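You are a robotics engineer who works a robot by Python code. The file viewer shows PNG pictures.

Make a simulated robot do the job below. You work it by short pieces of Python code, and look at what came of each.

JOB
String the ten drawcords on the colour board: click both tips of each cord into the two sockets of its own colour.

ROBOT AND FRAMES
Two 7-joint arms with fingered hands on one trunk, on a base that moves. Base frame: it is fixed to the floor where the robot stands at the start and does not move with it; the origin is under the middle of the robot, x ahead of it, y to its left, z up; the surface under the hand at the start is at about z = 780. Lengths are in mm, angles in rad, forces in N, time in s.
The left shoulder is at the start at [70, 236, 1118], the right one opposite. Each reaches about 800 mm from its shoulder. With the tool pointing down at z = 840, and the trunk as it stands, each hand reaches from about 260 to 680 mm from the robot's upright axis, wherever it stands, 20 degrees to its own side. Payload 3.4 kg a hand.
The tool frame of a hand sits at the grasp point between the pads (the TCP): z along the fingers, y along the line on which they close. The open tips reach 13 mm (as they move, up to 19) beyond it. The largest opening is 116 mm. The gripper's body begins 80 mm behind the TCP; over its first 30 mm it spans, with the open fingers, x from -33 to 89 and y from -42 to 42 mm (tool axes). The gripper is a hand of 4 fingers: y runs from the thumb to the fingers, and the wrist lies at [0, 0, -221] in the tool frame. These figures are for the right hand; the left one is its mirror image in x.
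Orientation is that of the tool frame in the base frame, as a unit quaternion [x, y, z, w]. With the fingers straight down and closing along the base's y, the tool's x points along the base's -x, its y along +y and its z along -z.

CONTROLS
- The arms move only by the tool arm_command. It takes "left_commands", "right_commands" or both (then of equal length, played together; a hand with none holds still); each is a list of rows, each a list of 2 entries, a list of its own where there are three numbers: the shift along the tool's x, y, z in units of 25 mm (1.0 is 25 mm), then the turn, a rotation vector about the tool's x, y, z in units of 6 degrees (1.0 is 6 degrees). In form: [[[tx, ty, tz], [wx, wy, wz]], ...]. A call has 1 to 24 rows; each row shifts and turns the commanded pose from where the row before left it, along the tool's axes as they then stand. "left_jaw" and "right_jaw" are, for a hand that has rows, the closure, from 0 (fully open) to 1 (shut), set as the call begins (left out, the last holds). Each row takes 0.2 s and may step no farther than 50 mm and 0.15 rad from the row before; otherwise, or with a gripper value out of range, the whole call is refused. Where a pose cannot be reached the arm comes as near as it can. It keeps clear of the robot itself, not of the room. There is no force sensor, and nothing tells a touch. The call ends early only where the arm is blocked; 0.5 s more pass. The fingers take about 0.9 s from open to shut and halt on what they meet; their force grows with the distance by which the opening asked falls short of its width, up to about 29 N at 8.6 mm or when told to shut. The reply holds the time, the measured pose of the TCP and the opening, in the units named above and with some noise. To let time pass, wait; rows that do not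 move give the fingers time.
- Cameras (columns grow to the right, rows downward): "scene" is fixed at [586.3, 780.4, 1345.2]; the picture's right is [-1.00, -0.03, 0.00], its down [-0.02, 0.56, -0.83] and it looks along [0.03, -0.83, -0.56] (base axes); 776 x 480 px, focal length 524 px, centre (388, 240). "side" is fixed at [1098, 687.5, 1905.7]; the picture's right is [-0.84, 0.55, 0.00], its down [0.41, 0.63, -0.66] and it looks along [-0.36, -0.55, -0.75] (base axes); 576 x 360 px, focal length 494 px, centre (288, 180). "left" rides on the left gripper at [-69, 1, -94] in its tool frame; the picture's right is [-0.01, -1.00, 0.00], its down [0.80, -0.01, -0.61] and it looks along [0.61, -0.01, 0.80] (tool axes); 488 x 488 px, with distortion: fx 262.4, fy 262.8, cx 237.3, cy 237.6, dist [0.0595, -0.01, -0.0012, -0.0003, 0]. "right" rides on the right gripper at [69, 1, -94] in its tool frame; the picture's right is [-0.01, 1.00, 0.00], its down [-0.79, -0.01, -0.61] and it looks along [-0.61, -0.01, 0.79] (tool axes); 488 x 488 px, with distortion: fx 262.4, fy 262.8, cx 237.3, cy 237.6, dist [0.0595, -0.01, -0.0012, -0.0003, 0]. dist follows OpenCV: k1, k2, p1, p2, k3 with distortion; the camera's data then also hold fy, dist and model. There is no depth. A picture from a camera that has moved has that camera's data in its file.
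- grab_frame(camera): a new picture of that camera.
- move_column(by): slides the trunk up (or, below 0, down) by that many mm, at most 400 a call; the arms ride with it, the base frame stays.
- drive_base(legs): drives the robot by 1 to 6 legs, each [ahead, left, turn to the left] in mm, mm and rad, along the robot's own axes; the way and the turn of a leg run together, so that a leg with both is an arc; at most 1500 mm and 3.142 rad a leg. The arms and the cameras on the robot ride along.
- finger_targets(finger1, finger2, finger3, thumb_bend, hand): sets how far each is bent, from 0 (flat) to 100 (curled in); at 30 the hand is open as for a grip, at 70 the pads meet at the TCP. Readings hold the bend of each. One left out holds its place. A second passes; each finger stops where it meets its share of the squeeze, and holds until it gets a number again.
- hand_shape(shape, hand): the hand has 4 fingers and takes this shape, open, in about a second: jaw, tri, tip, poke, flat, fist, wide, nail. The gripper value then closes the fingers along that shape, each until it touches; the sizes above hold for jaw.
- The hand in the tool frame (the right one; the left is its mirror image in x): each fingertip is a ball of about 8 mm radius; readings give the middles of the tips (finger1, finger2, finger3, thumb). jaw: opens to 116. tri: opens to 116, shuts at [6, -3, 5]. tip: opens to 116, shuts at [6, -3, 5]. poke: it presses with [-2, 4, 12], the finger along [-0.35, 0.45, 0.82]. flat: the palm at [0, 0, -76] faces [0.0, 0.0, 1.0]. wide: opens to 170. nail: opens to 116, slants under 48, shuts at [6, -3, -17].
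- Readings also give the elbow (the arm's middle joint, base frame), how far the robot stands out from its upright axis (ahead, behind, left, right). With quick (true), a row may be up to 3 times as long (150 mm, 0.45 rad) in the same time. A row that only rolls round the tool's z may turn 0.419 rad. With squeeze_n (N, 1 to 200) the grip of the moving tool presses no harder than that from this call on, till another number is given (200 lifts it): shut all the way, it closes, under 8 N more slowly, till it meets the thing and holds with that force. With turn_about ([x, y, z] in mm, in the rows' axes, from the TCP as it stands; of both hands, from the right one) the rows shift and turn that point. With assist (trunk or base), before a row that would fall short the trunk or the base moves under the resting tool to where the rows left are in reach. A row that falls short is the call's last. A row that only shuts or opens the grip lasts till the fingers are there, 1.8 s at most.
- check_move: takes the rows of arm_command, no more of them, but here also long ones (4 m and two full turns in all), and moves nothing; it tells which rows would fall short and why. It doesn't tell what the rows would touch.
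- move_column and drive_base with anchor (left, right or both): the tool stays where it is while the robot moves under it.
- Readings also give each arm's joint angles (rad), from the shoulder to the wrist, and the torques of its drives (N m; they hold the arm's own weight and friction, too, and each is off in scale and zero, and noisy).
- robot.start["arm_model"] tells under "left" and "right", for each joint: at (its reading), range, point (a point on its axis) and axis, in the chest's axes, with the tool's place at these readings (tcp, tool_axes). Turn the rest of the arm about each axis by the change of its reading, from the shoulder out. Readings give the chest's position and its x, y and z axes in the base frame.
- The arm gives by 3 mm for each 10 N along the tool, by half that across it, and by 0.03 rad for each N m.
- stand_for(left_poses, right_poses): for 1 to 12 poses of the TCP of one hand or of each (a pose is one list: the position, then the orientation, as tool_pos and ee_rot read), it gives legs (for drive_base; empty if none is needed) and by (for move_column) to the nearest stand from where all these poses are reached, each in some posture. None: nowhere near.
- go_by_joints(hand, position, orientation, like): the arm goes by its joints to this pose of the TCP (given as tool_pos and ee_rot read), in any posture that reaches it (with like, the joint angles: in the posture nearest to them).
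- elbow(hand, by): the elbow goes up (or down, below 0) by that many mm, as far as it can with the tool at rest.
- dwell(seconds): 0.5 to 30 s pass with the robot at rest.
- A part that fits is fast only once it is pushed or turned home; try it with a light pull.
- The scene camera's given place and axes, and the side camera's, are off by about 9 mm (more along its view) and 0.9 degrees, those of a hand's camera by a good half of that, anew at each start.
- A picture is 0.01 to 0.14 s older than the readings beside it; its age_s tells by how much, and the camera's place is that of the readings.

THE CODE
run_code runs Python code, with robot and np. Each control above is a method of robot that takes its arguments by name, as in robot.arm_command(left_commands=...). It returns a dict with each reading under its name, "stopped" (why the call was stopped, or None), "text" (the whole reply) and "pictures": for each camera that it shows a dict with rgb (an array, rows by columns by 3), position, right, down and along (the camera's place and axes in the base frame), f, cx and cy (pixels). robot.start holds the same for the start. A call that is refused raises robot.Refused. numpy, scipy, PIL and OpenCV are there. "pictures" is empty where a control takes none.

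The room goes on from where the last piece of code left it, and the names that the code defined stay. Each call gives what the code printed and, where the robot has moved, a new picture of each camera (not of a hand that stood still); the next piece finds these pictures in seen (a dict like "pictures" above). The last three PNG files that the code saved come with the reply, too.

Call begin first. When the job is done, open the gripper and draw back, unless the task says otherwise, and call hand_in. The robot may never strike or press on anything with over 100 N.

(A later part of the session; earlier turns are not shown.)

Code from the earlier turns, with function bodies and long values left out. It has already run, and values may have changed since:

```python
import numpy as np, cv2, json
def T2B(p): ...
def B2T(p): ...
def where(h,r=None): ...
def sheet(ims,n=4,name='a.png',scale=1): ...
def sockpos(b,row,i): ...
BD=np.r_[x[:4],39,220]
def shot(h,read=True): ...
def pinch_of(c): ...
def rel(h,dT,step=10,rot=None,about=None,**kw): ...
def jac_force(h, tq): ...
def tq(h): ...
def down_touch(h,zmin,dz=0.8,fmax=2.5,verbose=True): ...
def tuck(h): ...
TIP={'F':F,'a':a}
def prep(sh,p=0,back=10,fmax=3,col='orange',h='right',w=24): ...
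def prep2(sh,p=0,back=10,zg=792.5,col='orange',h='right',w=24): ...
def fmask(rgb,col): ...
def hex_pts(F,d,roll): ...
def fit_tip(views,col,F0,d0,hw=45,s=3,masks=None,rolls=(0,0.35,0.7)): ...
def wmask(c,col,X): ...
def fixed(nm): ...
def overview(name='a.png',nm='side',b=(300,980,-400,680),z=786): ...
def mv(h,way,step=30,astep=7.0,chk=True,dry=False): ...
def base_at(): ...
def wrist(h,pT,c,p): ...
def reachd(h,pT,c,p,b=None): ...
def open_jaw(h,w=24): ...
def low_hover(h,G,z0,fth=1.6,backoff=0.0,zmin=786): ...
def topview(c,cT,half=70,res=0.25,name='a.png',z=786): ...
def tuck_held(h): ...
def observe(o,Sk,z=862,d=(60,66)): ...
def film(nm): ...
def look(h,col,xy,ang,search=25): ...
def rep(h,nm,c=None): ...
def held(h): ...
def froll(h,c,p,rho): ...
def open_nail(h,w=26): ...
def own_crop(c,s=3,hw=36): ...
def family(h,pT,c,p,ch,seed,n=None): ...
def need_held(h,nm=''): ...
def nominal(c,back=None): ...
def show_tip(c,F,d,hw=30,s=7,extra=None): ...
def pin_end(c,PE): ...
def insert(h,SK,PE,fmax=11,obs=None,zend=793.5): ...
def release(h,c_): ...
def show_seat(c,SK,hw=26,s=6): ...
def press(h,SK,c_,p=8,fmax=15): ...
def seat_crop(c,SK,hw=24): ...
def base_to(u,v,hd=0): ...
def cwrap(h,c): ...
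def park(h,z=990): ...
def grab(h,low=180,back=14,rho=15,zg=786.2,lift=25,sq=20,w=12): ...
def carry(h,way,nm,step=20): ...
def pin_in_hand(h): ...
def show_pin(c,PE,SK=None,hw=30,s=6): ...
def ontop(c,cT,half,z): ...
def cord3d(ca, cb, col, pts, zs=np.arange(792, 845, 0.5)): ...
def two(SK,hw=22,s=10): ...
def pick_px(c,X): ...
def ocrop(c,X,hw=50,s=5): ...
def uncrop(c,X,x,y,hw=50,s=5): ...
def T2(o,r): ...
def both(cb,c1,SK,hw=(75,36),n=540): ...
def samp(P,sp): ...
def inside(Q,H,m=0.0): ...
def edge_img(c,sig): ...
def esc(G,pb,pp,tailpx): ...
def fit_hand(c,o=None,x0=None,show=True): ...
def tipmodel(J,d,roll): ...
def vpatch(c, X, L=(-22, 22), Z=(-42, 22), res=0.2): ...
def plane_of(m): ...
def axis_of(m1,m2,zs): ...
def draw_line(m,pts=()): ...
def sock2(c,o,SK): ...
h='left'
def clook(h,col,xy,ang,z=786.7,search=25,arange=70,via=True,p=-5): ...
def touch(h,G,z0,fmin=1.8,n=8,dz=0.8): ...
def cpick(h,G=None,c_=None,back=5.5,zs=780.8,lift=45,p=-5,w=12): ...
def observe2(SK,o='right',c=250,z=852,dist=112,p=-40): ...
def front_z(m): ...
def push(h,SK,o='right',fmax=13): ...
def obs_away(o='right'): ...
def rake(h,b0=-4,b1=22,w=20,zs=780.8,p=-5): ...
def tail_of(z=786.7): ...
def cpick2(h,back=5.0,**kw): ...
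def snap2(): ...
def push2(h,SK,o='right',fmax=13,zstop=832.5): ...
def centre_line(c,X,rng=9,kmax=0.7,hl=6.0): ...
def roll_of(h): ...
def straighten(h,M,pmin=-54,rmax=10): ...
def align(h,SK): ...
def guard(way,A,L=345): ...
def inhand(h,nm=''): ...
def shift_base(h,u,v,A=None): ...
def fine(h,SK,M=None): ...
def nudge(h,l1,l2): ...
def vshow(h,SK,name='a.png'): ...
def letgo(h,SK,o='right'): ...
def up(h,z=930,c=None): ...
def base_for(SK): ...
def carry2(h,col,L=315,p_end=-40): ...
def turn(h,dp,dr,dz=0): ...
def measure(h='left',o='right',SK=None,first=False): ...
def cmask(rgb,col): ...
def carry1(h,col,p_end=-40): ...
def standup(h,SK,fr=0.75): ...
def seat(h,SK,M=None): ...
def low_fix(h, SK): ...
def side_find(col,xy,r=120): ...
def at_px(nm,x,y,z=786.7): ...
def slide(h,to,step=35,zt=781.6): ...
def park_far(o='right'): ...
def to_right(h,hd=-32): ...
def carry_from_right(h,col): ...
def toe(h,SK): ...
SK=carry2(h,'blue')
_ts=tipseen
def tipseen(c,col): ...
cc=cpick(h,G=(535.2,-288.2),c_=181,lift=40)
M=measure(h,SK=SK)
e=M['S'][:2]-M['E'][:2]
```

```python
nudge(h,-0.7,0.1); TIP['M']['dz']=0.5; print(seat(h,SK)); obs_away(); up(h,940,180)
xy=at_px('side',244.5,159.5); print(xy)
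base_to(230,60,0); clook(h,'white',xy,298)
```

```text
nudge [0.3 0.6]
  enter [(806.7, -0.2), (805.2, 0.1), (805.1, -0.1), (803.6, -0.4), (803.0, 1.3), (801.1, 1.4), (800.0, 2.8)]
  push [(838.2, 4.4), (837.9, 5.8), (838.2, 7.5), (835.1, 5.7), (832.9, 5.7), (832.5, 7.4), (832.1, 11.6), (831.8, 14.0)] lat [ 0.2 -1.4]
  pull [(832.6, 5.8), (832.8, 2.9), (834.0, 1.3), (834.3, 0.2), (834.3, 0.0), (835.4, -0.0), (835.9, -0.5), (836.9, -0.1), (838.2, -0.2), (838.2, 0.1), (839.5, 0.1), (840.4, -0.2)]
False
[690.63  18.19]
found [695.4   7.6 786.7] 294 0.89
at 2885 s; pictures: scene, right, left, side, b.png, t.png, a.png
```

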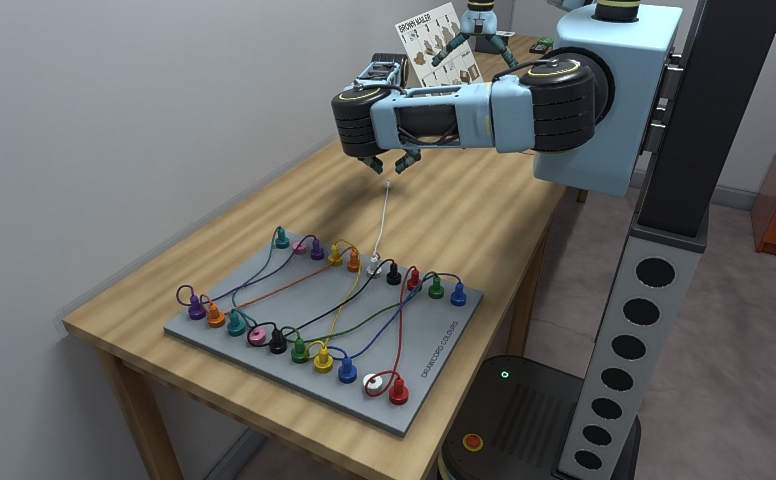

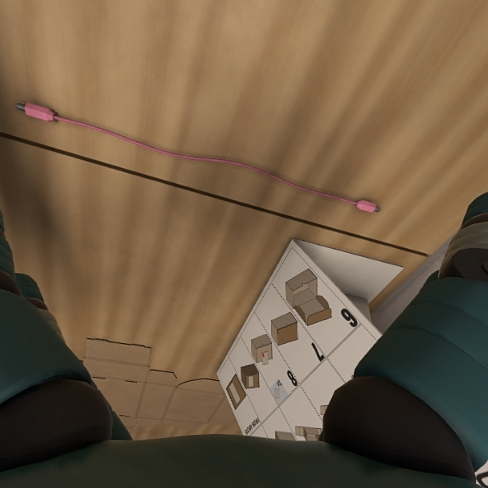

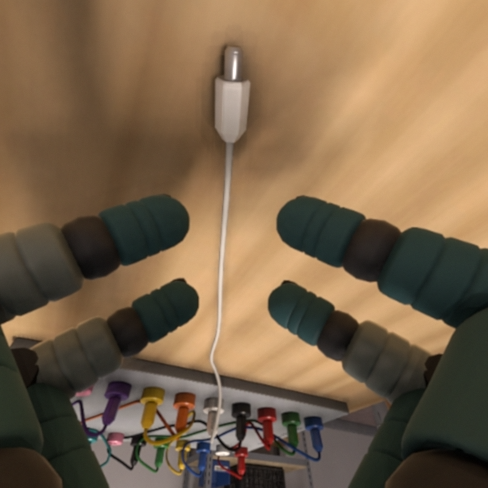

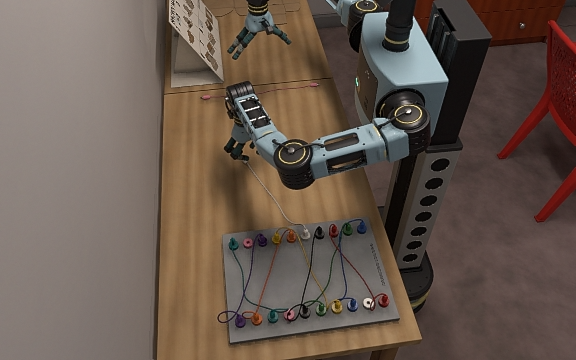

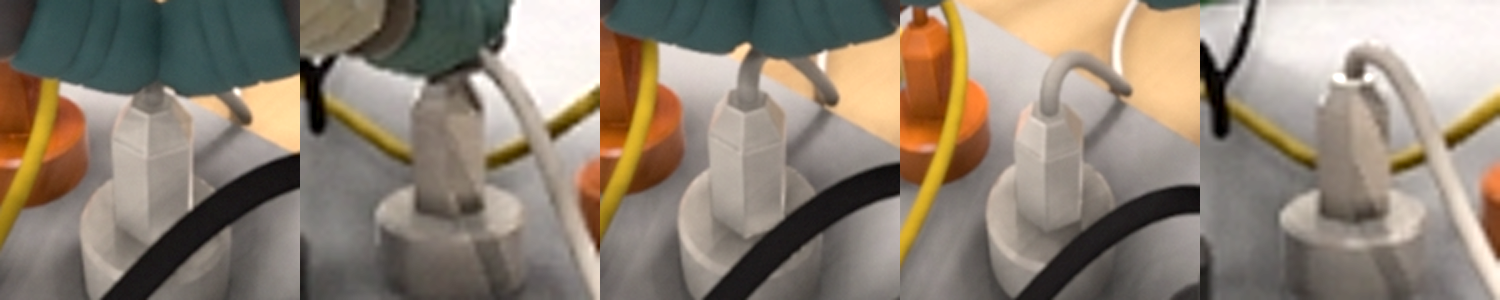

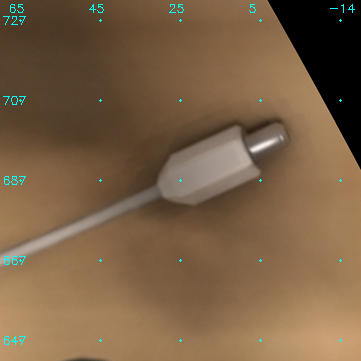

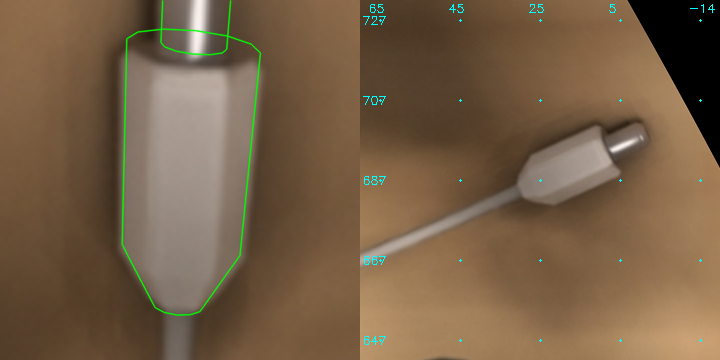

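```python
cc=cpick(h,G=(682.9,35.4),c_=294,lift=35)
if tipseen(cc,'white')>0.4:
    SK=carry2(h,'white',p_end=-30); M=measure(h,first=True); TIP['M']=M; ims=M['ims']
    rel(h,[SK[0]-M['E'][0],SK[1]-M['E'][1],822-M['E'][2]],step=6); M=measure(h,SK=SK); TIP['M']=M; sheet(ims+M['ims'],4,'a.png'); vshow(h,SK,'b.png')
```

```text
at [683.3  35.3 781.2] [[-18.8, 13.4, -17.6], [-18.1, -13.1, -17.1]] [-0.  -0.1  0.1]
   shut [682.8  35.8 783.5] [[-19.2, 7.1, -16.2], [-19.1, -4.3, -18.0]] [ 0.  -0.   0.1]
   up [683.1  36.3 818.4] [[-19.2, 7.1, -16.2], [-19.1, -4.3, -18.0]] [-0.2 -0.1 -0.1]
  seen 1.0
  in hand  0.97 [ 7.1 -4.3]
  in hand  1.0 [ 7.1 -4.3]
  lean [19.7 34.6] Jt [-4.2 36.9 -1. ] s 0.38 0.37 w 7.4 5.4 Ez 864.3
  lean [ 2.5 11.4] Jt [-3.3 37.3 -5.1] s 0.42 0.25 w 7.4 5.4 Ez 817.8 off [-11.8 -13.6  12.3] sockdev [[-1.4, 1.7], [1.7, 1.1]]
    true Ez 814.4 (corr -3.4)
at 2923 s; pictures: scene, right, left, side, p.png, a.png, b.png
```

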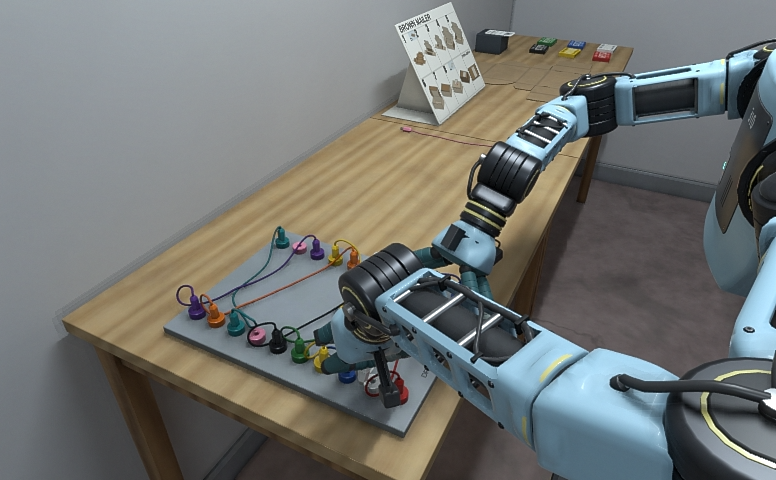

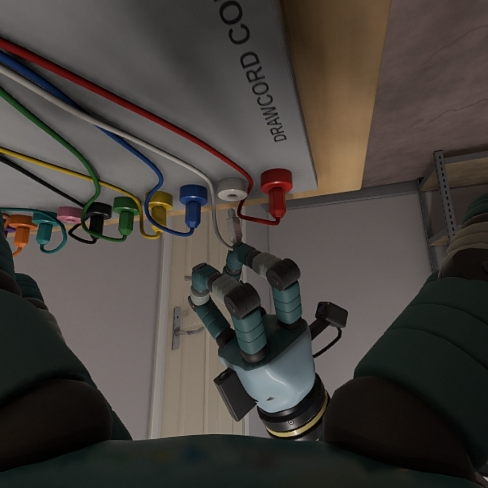

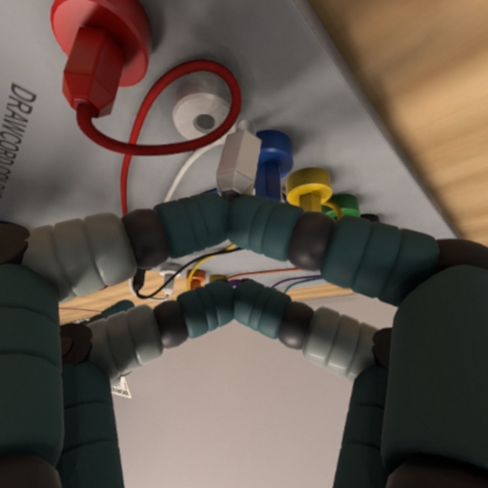

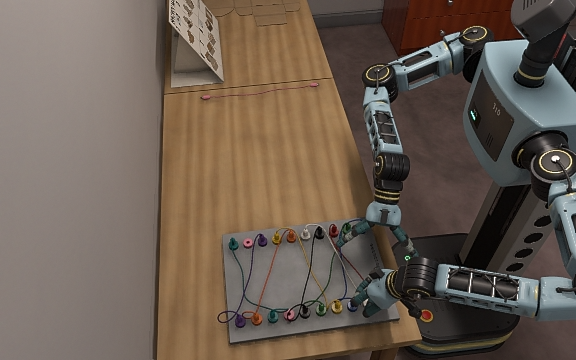

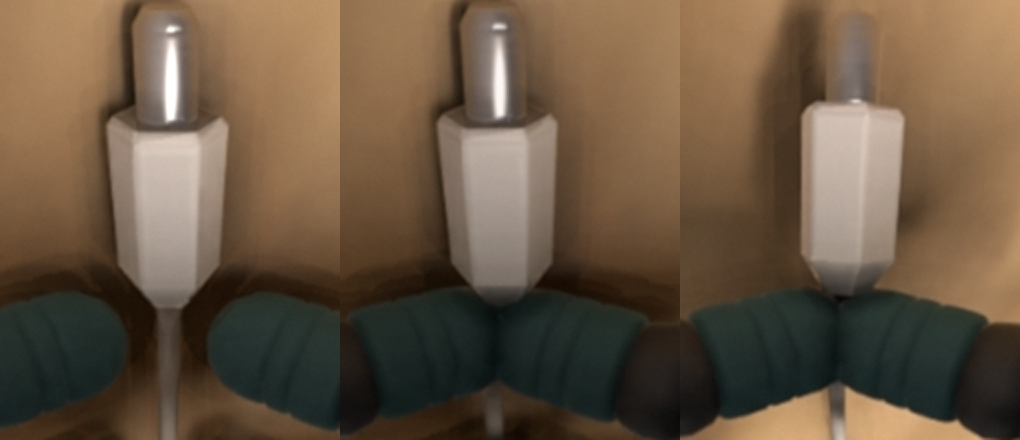

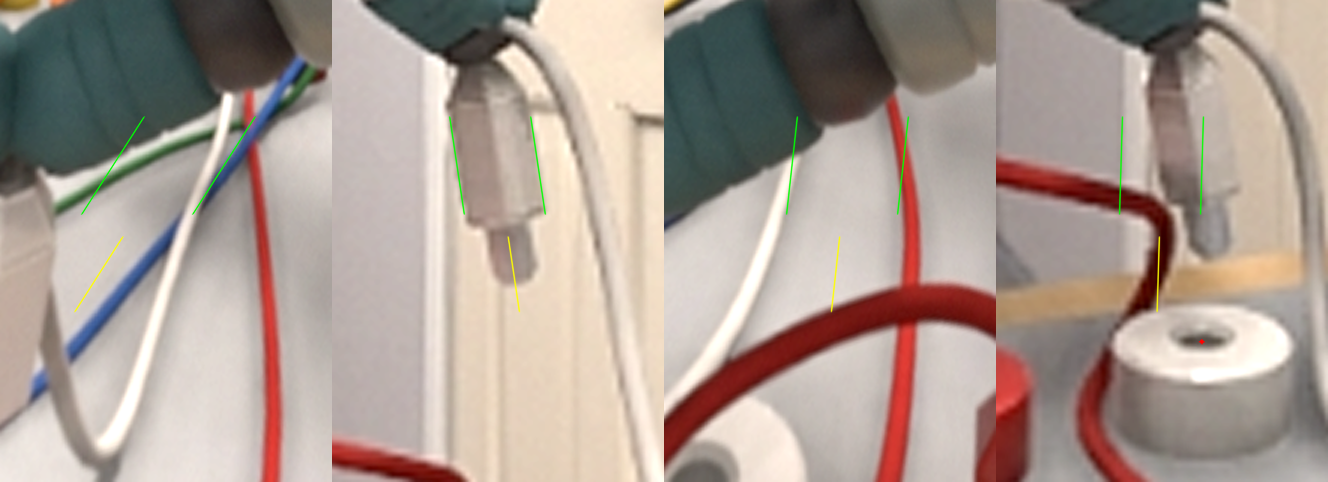

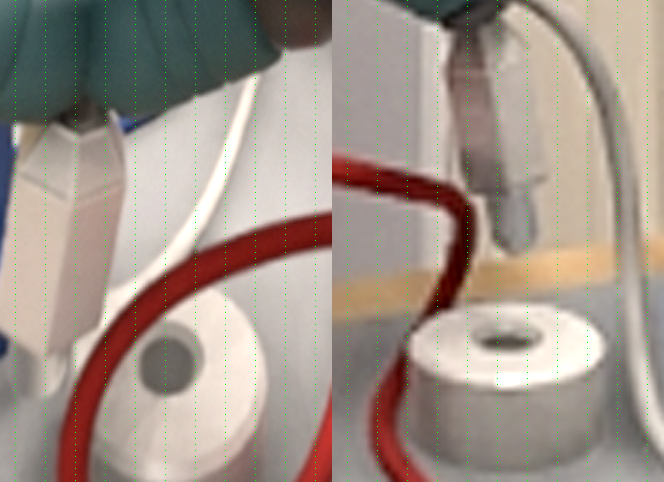

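```python
import inspect
print({k:(v if not isinstance(v,(dict,list)) and np.size(v)<10 else '...') for k,v in TIP.items()})
```

```text
{'F': array([695.416,   7.63 , 786.7  ]), 'a': np.float64(293.64191697377964), 't0': array([12.11, -1.14,  6.67,  2.21,  0.03, -0.02,  0.1 ]), 'col': 'white', 'h': 'left', 'im': '...', 'c': '...', 'back': 14, 'f': np.float64(13.965711806646716), 'views': '...', 'ims': '...', 'pick': '...', 'Mid': array([-12.434,  34.595,   7.124]), 'Et': array([-23.868,  31.198,  22.551]), 'Jt': array([-3.346, 37.295, -5.138]), 'M': '...', 'pim': '...'}
at 2923 s; pictures: none, as the robot has not moved
```

```python
h='left'
vshow(h,SK,'a.png')
c=shot(h); q=shot('right',read=False)
sheet([c['rgb'],q['rgb']],2,'b.png')
print(where(h), pinch_of(c))
```

```text
(array([430.7, 569.4, 847.9]), np.float64(135.1), np.float64(-30.2)) [430.195 571.33  847.39 ]
at 2924 s; pictures: scene, side, a.png, b.png
```

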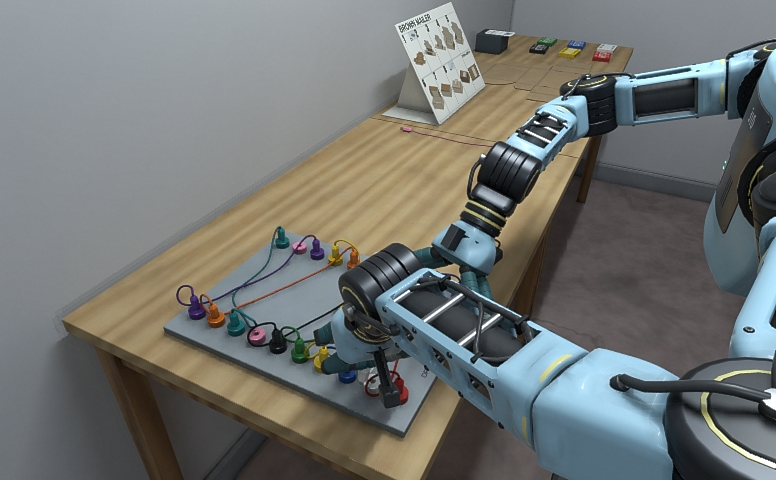

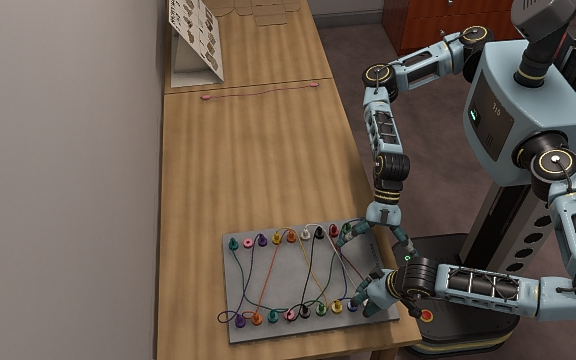

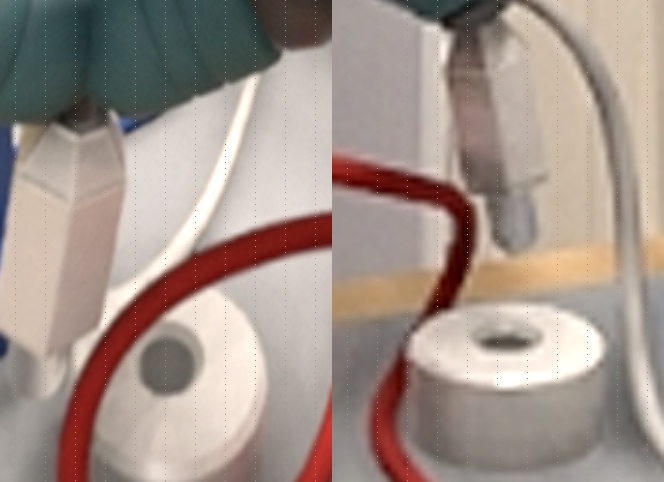

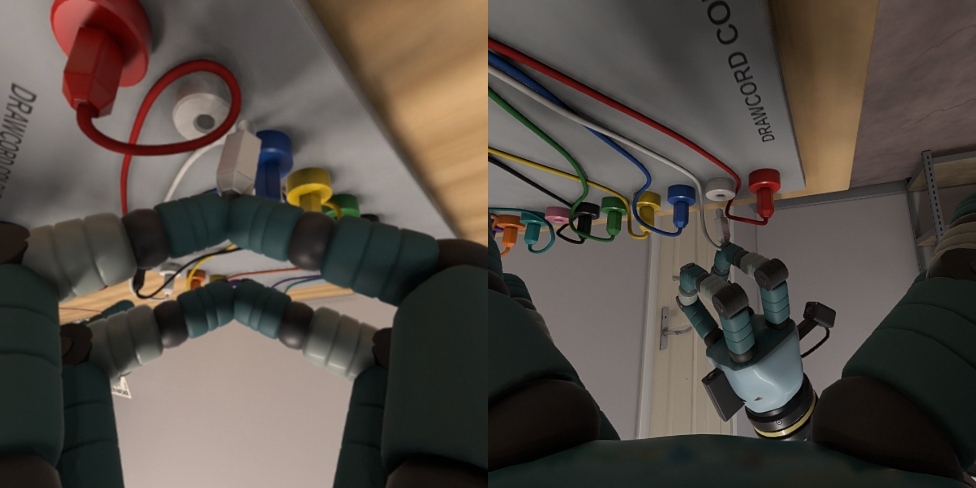

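```python
def vray(cam,SK,x,y):
    X=np.array([SK[0],SK[1],830.]); o=B2T(cam['position']); n=X-o; n[2]=0; n/=np.linalg.norm(n); e=np.array([n[1],-n[0],0])
    P=X+(-22+x/7.5)*e+np.array([0,0,22-y/7.5]); d=P-o; return o,d/np.linalg.norm(d)
def vtri(c,q,SK,a,b):
    A=np.zeros((3,3)); B=np.zeros(3); rs=[vray(c,SK,*a),vray(q,SK,b[0]-332,b[1])]
    for o,d in rs:
        N=np.eye(3)-np.outer(d,d); A+=N; B+=N@o
    P=np.linalg.solve(A,B); return P,[round(float(np.linalg.norm(np.cross(P-o,d))),1) for o,d in rs]
E,r1=vtri(c,q,SK,(35,385),(515,248)); J,r2=vtri(c,q,SK,(80,122),(483,22)); S,r3=vtri(c,q,SK,(170,355),(506,337))
print(E.round(1),r1,J.round(1),r2,S.round(1),r3,np.linalg.norm(E-J))
def set_tip(c,q,E,J,S):
    t,R=c['tool']; TIP['Et']=R.T@(T2B(E)-t); TIP['Jt']=R.T@(T2B(J)-t); TIP['Mid']=(TIP['Et']+TIP['Jt'])/2
    TIP['M']={'c':c,'q':q,'E':E,'J':J,'S':S,'d':(E-J)/np.linalg.norm(E-J),'dz':0,'s':(1,1)}
    print('Et',TIP['Et'].round(1),'Jt',TIP['Jt'].round(1),'d',TIP['M']['d'].round(2))
set_tip(c,q,E,J,S)
rel(h,[0,0,5],step=3)
rel(h,[S[0]-E[0],S[1]-E[1],0],step=3)
vshow(h,SK)
```

```text
[435.5 572.4 811.6] [1.5, 1.5] [429.8 570.8 844.5] [1.9, 1.9] [427.6 555.9 806.2] [1.4, 1.4] 33.404566930894944
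Et [-34.4  -4.6  23.4] Jt [-20.3   0.7  -6.4] d [ 0.17  0.05 -0.98]
at 2927 s; pictures: scene, left, side, a.png
```

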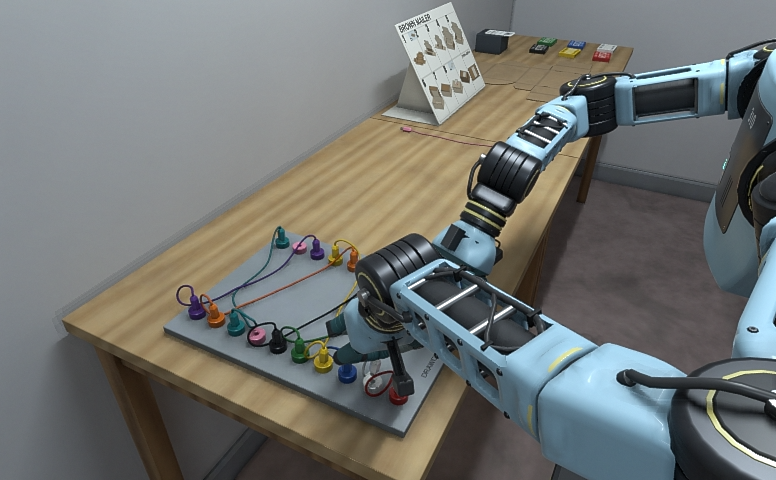

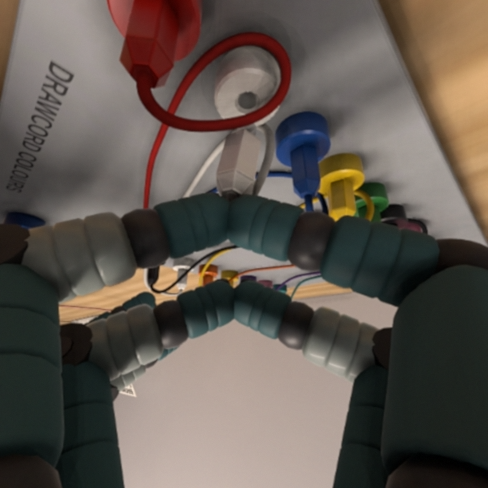

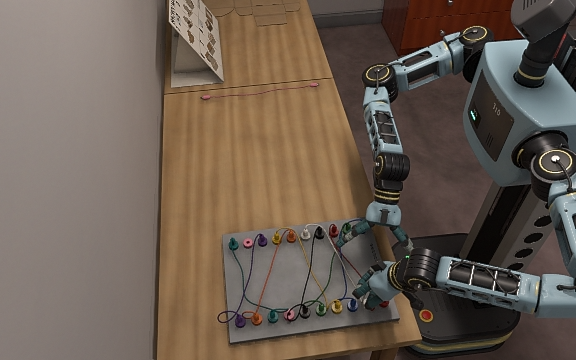

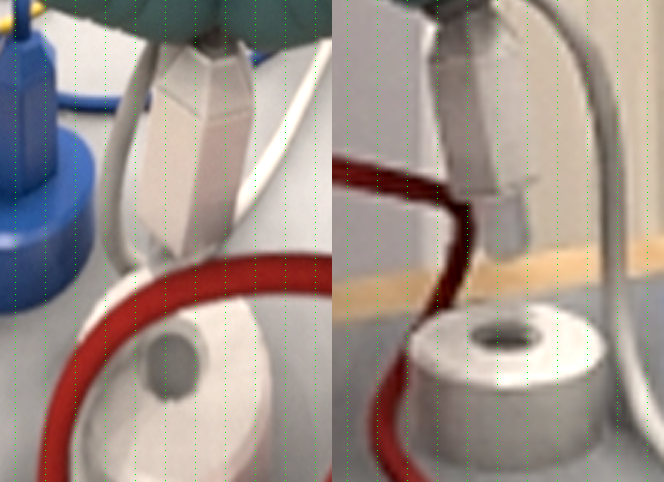

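```python
c=shot(h); q=shot('right',read=False)
print(pin_end(c,TIP['Et']).round(1))
TIP['t0']=tq(h)
rel(h,[0,0,-6.5],step=2)
vshow(h,SK)
c=shot(h); print(pin_end(c,TIP['Et']).round(1), jac_force(h,tq(h)-TIP['t0']).round(1))
```

```text
[427.3 555.8 816.9]
[427.8 555.6 809.8] [ 0.  -0.2 -0.1]
at 2930 s; pictures: scene, left, side, a.png
```

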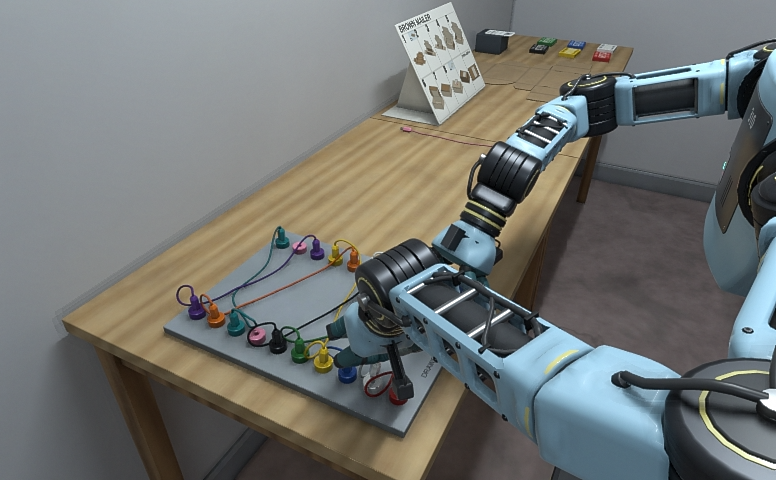

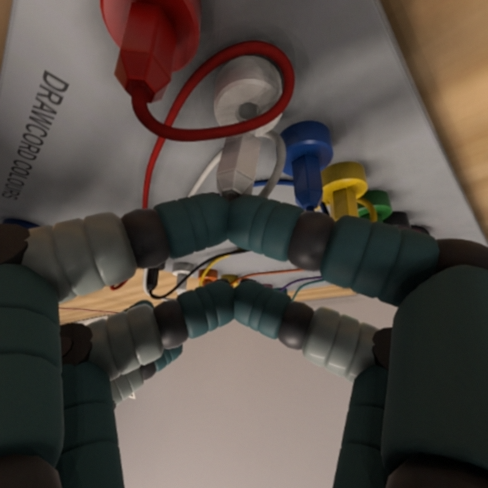

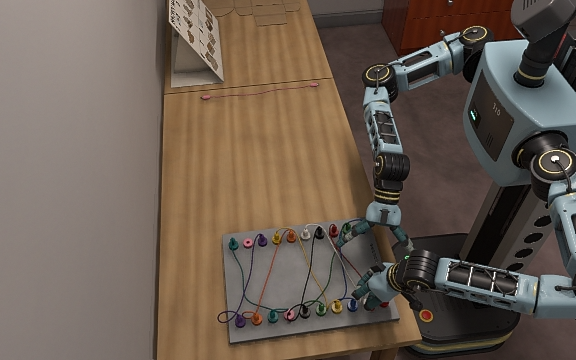

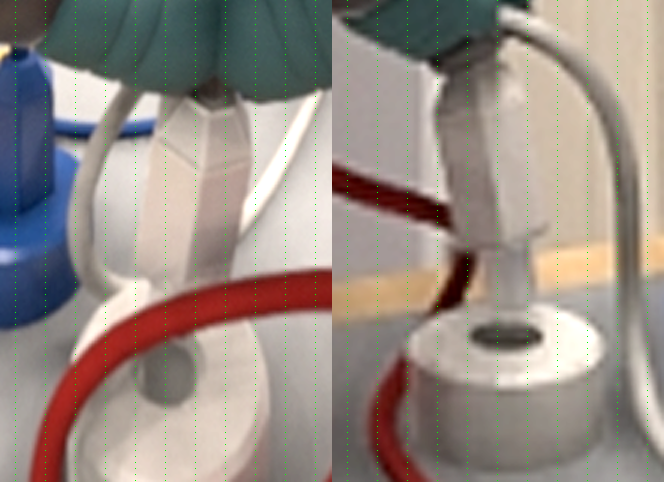

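```python
c=shot(h); q=shot('right',read=False); M=TIP['M']; M['c']=c; M['q']=q; M['J']=pin_end(c,TIP['Jt']); M['E']=pin_end(c,TIP['Et'])
nudge(h,-0.5,-1.1)
toe(h,SK); vshow(h,SK)
```

```text
nudge [-0.7  1.4]
  enter [(806.1, -0.4), (805.2, 0.8), (804.4, 2.3), (803.5, 1.6), (802.2, 3.6)]
at 2939 s; pictures: scene, left, side, b.png, a.png
```

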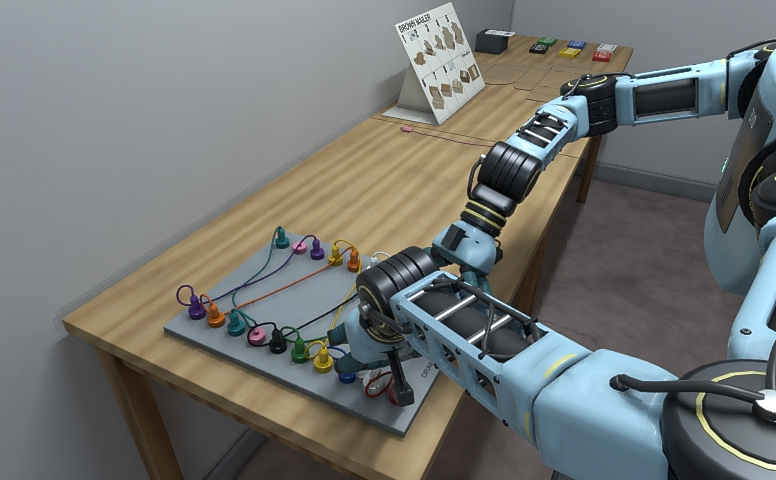

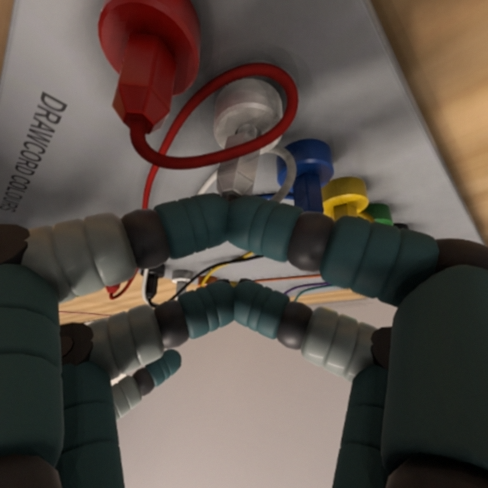

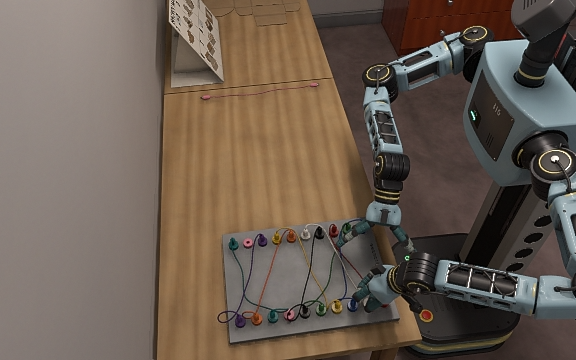

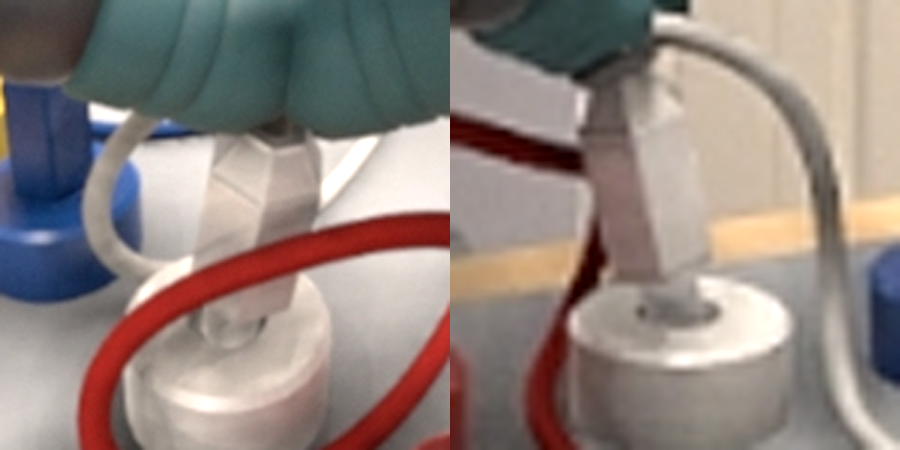

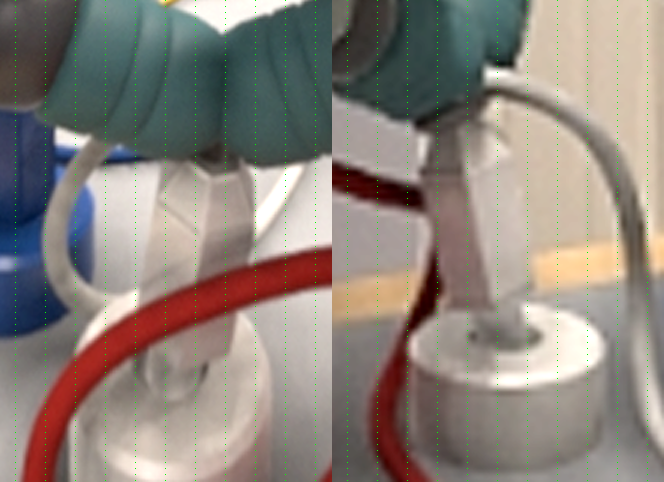

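```python
c=shot(h); q=shot('right',read=False)
J,r2=vtri(c,q,SK,(213,155),(460,115)); S,r3=vtri(c,q,SK,(174,372),(503,337)); print(J.round(1),r2,S.round(1),r3)
M=TIP['M']; M['c']=c; M['q']=q; M['J']=J; M['E']=S.copy()
standup(h,SK,fr=0.8); vshow(h,SK); print(jac_force(h,tq(h)-TIP['t0']).round(1))
```

```text
[420.6 554.9 836. ] [1.8, 1.8] [426.8 556.2 805.6] [2.0, 2.0]
  standup [[-0.9, 0.4, 3.1], [-1.0, 0.1, 3.2], [-0.7, 0.0, 2.8]]
[-0.6 -0.1  2.7]
at 2944 s; pictures: scene, left, side, a.png
```

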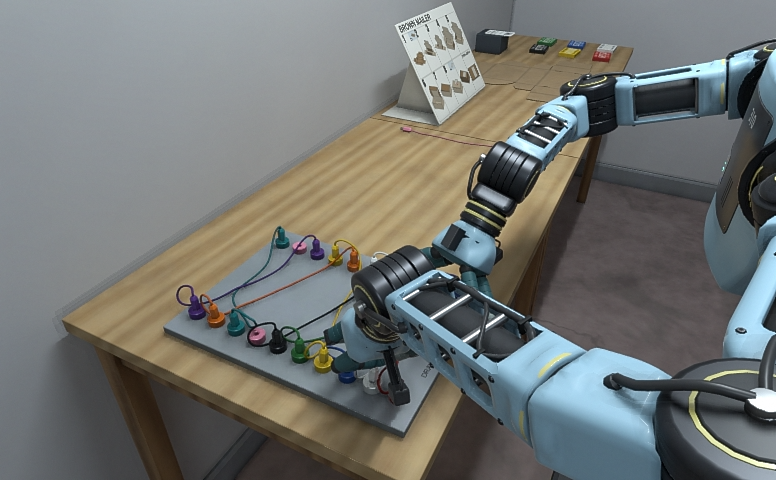

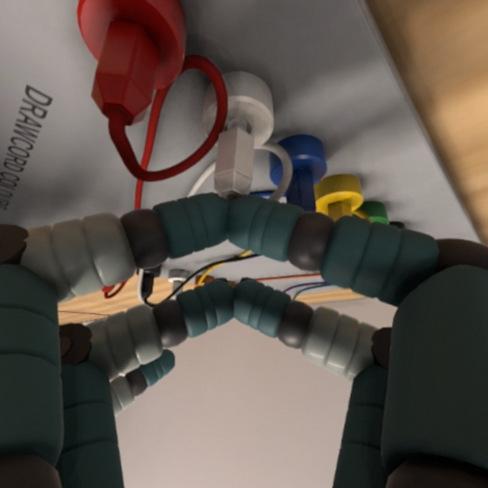

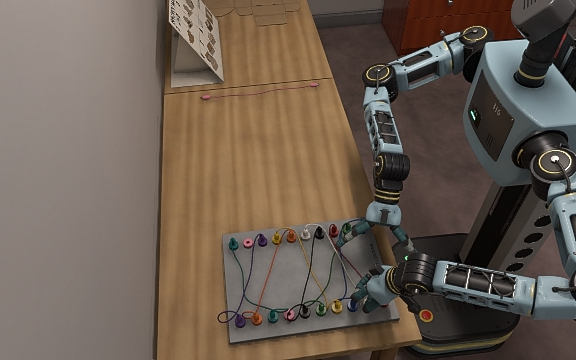

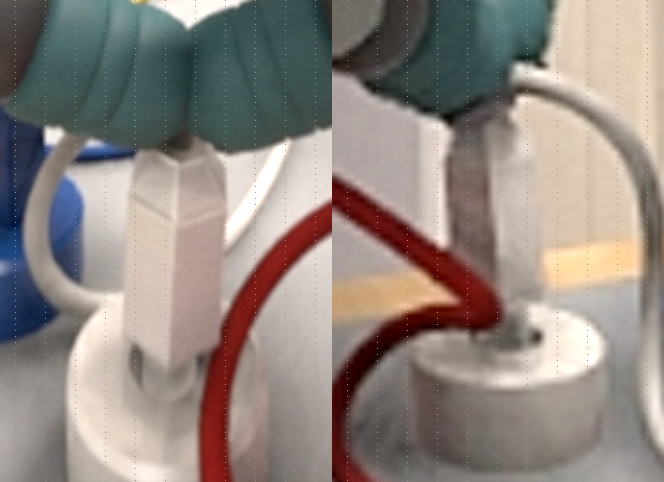

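```python
c=shot(h); q=shot('right',read=False)
sheet([ocrop(c,SK+[0,0,10],45,6),ocrop(q,SK+[0,0,10],27,10)],2,'b.png')
```

```text
at 2944 s; pictures: scene, side, b.png
```

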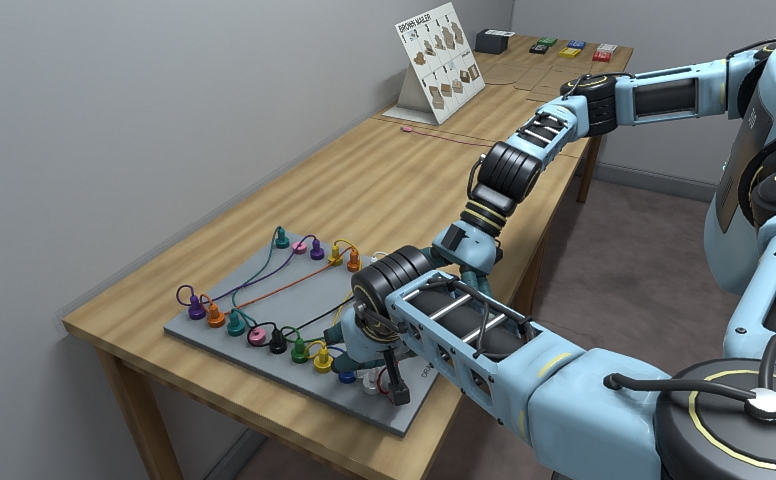

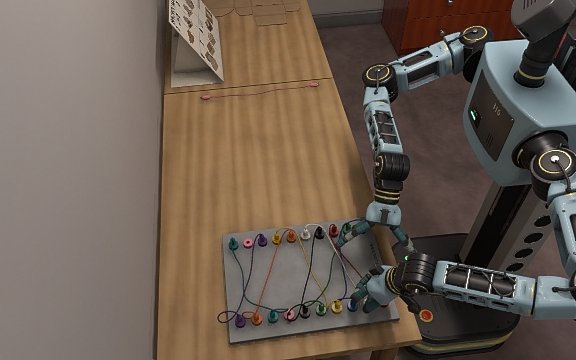

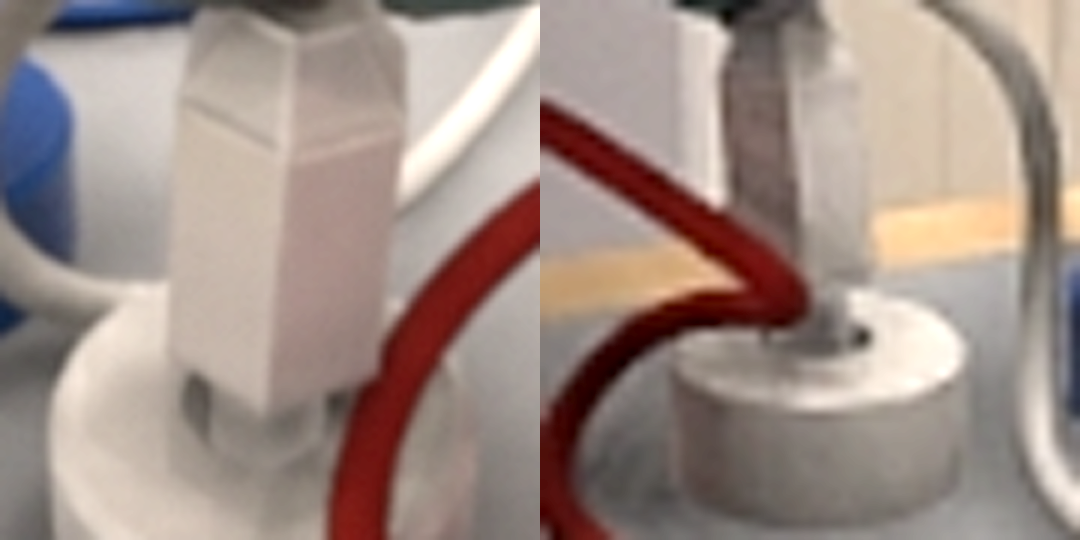

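```python
push2(h,SK)
c=shot(h); q=shot('right',read=False)
sheet([ocrop(c,SK+[0,0,10],45,6),ocrop(q,SK+[0,0,10],27,10)],2,'a.png')
```

```text
push [(837.4, 4.2), (836.6, 6.3), (836.2, 6.8), (835.6, 9.2), (833.0, 9.1), (832.8, 9.8), (831.5, 10.9), (831.3, 12.6), (831.3, 16.7)] lat [ 0.2 -0.5]
at 2954 s; pictures: scene, left, side, a.png
```

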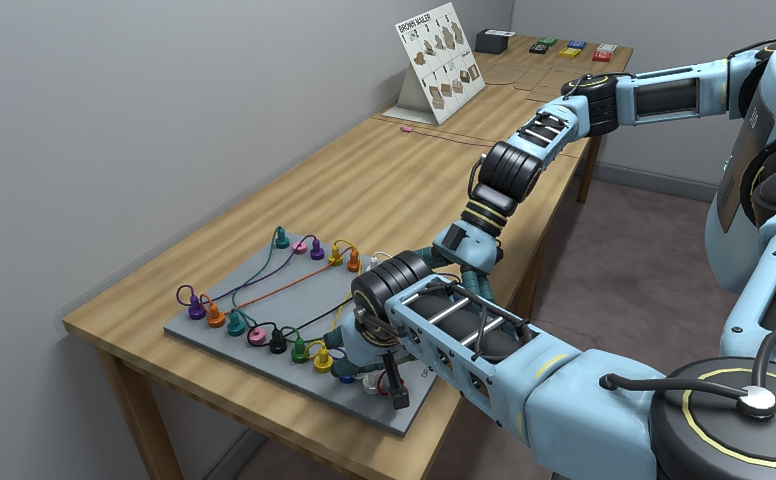

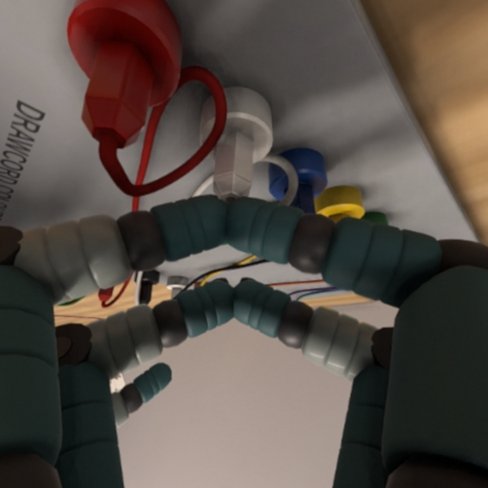

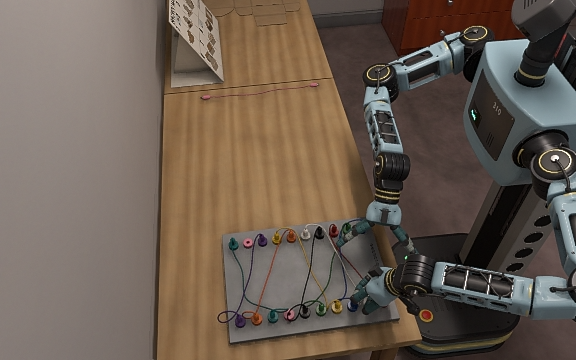

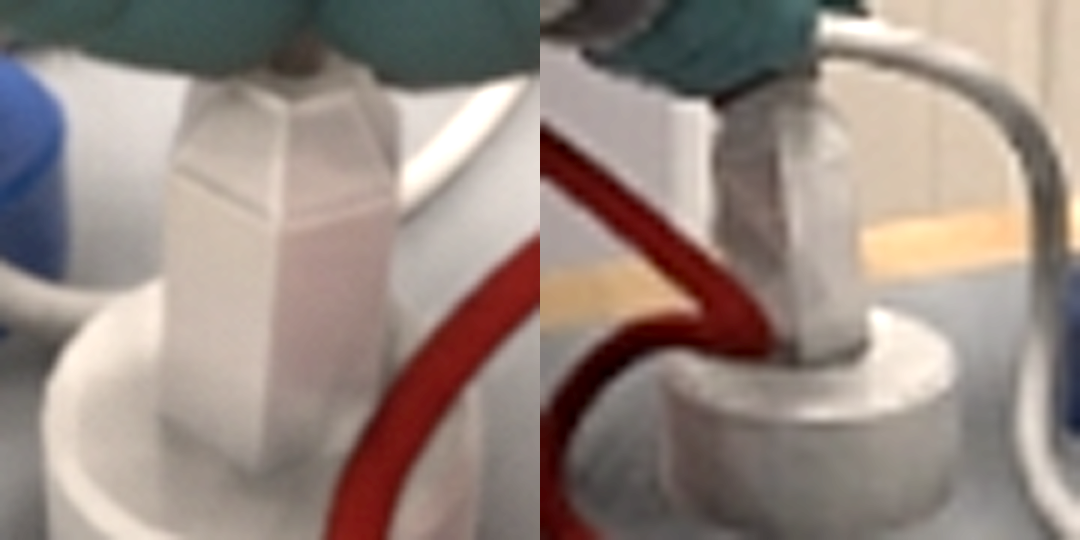

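```python
print(letgo(h,SK))
```

```text
pull [(831.6, 5.1), (831.9, 3.1), (831.9, 2.9), (832.5, 0.2), (833.6, -1.8), (833.6, -1.5), (834.0, -2.2)]
True
at 2965 s; pictures: scene, left, side, b.png
```

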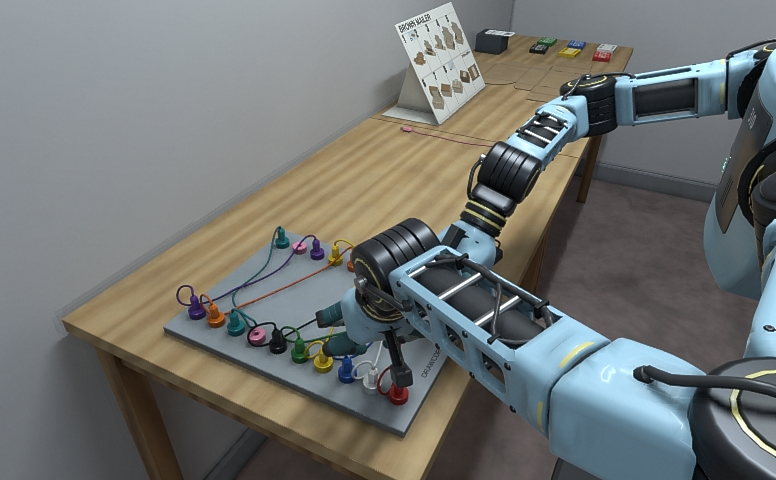

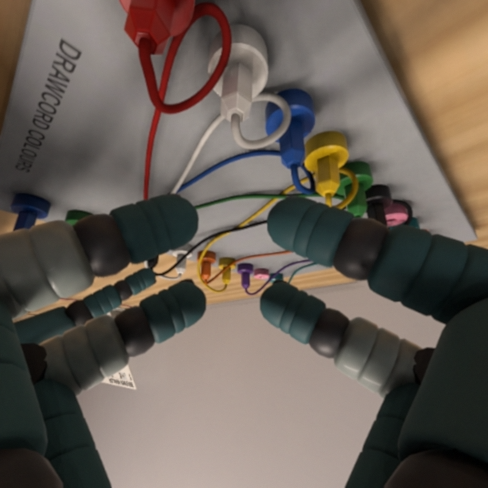

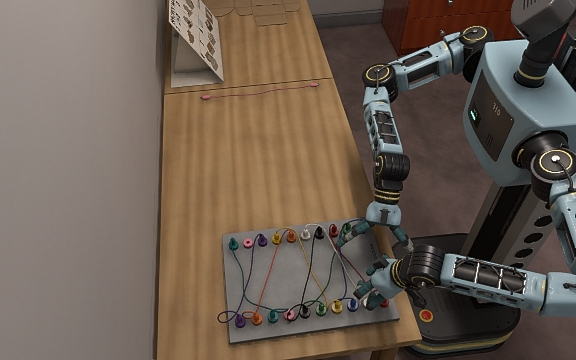

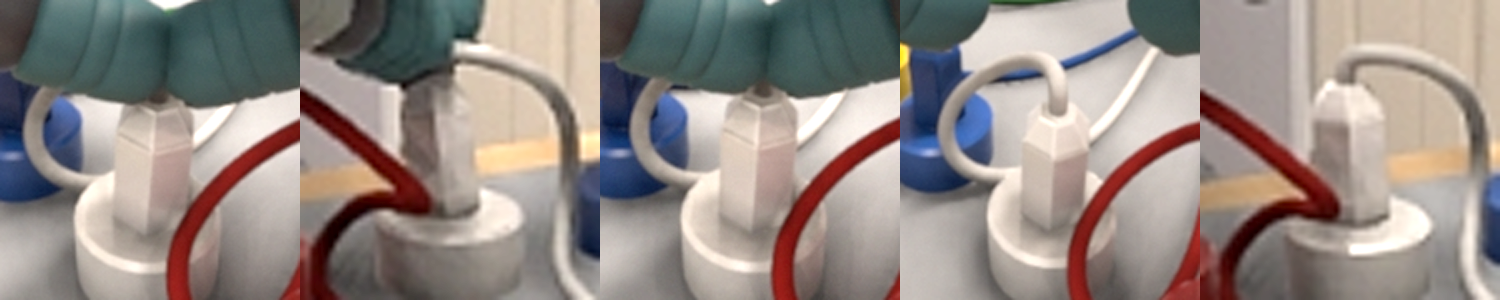

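```python
q=shot('right')
sheet([ocrop(q,sockpos(BD,1,i)+[0,0,12],24,6) for i in range(8)],4,'c.png')
obs_away(); up(h,950,170); to_right(h,-36)
clook(h,'pink',(415,-326),180)
```

```text
(array([224.489,  27.036]), -0.647) (array([622.1, -79.9, 961.4]), np.float64(154.0), np.float64(-4.9))
found [ 406.1 -324.6  786.7] 182 0.94
at 2989 s; pictures: scene, right, left, side, c.png, t.png, a.png
```

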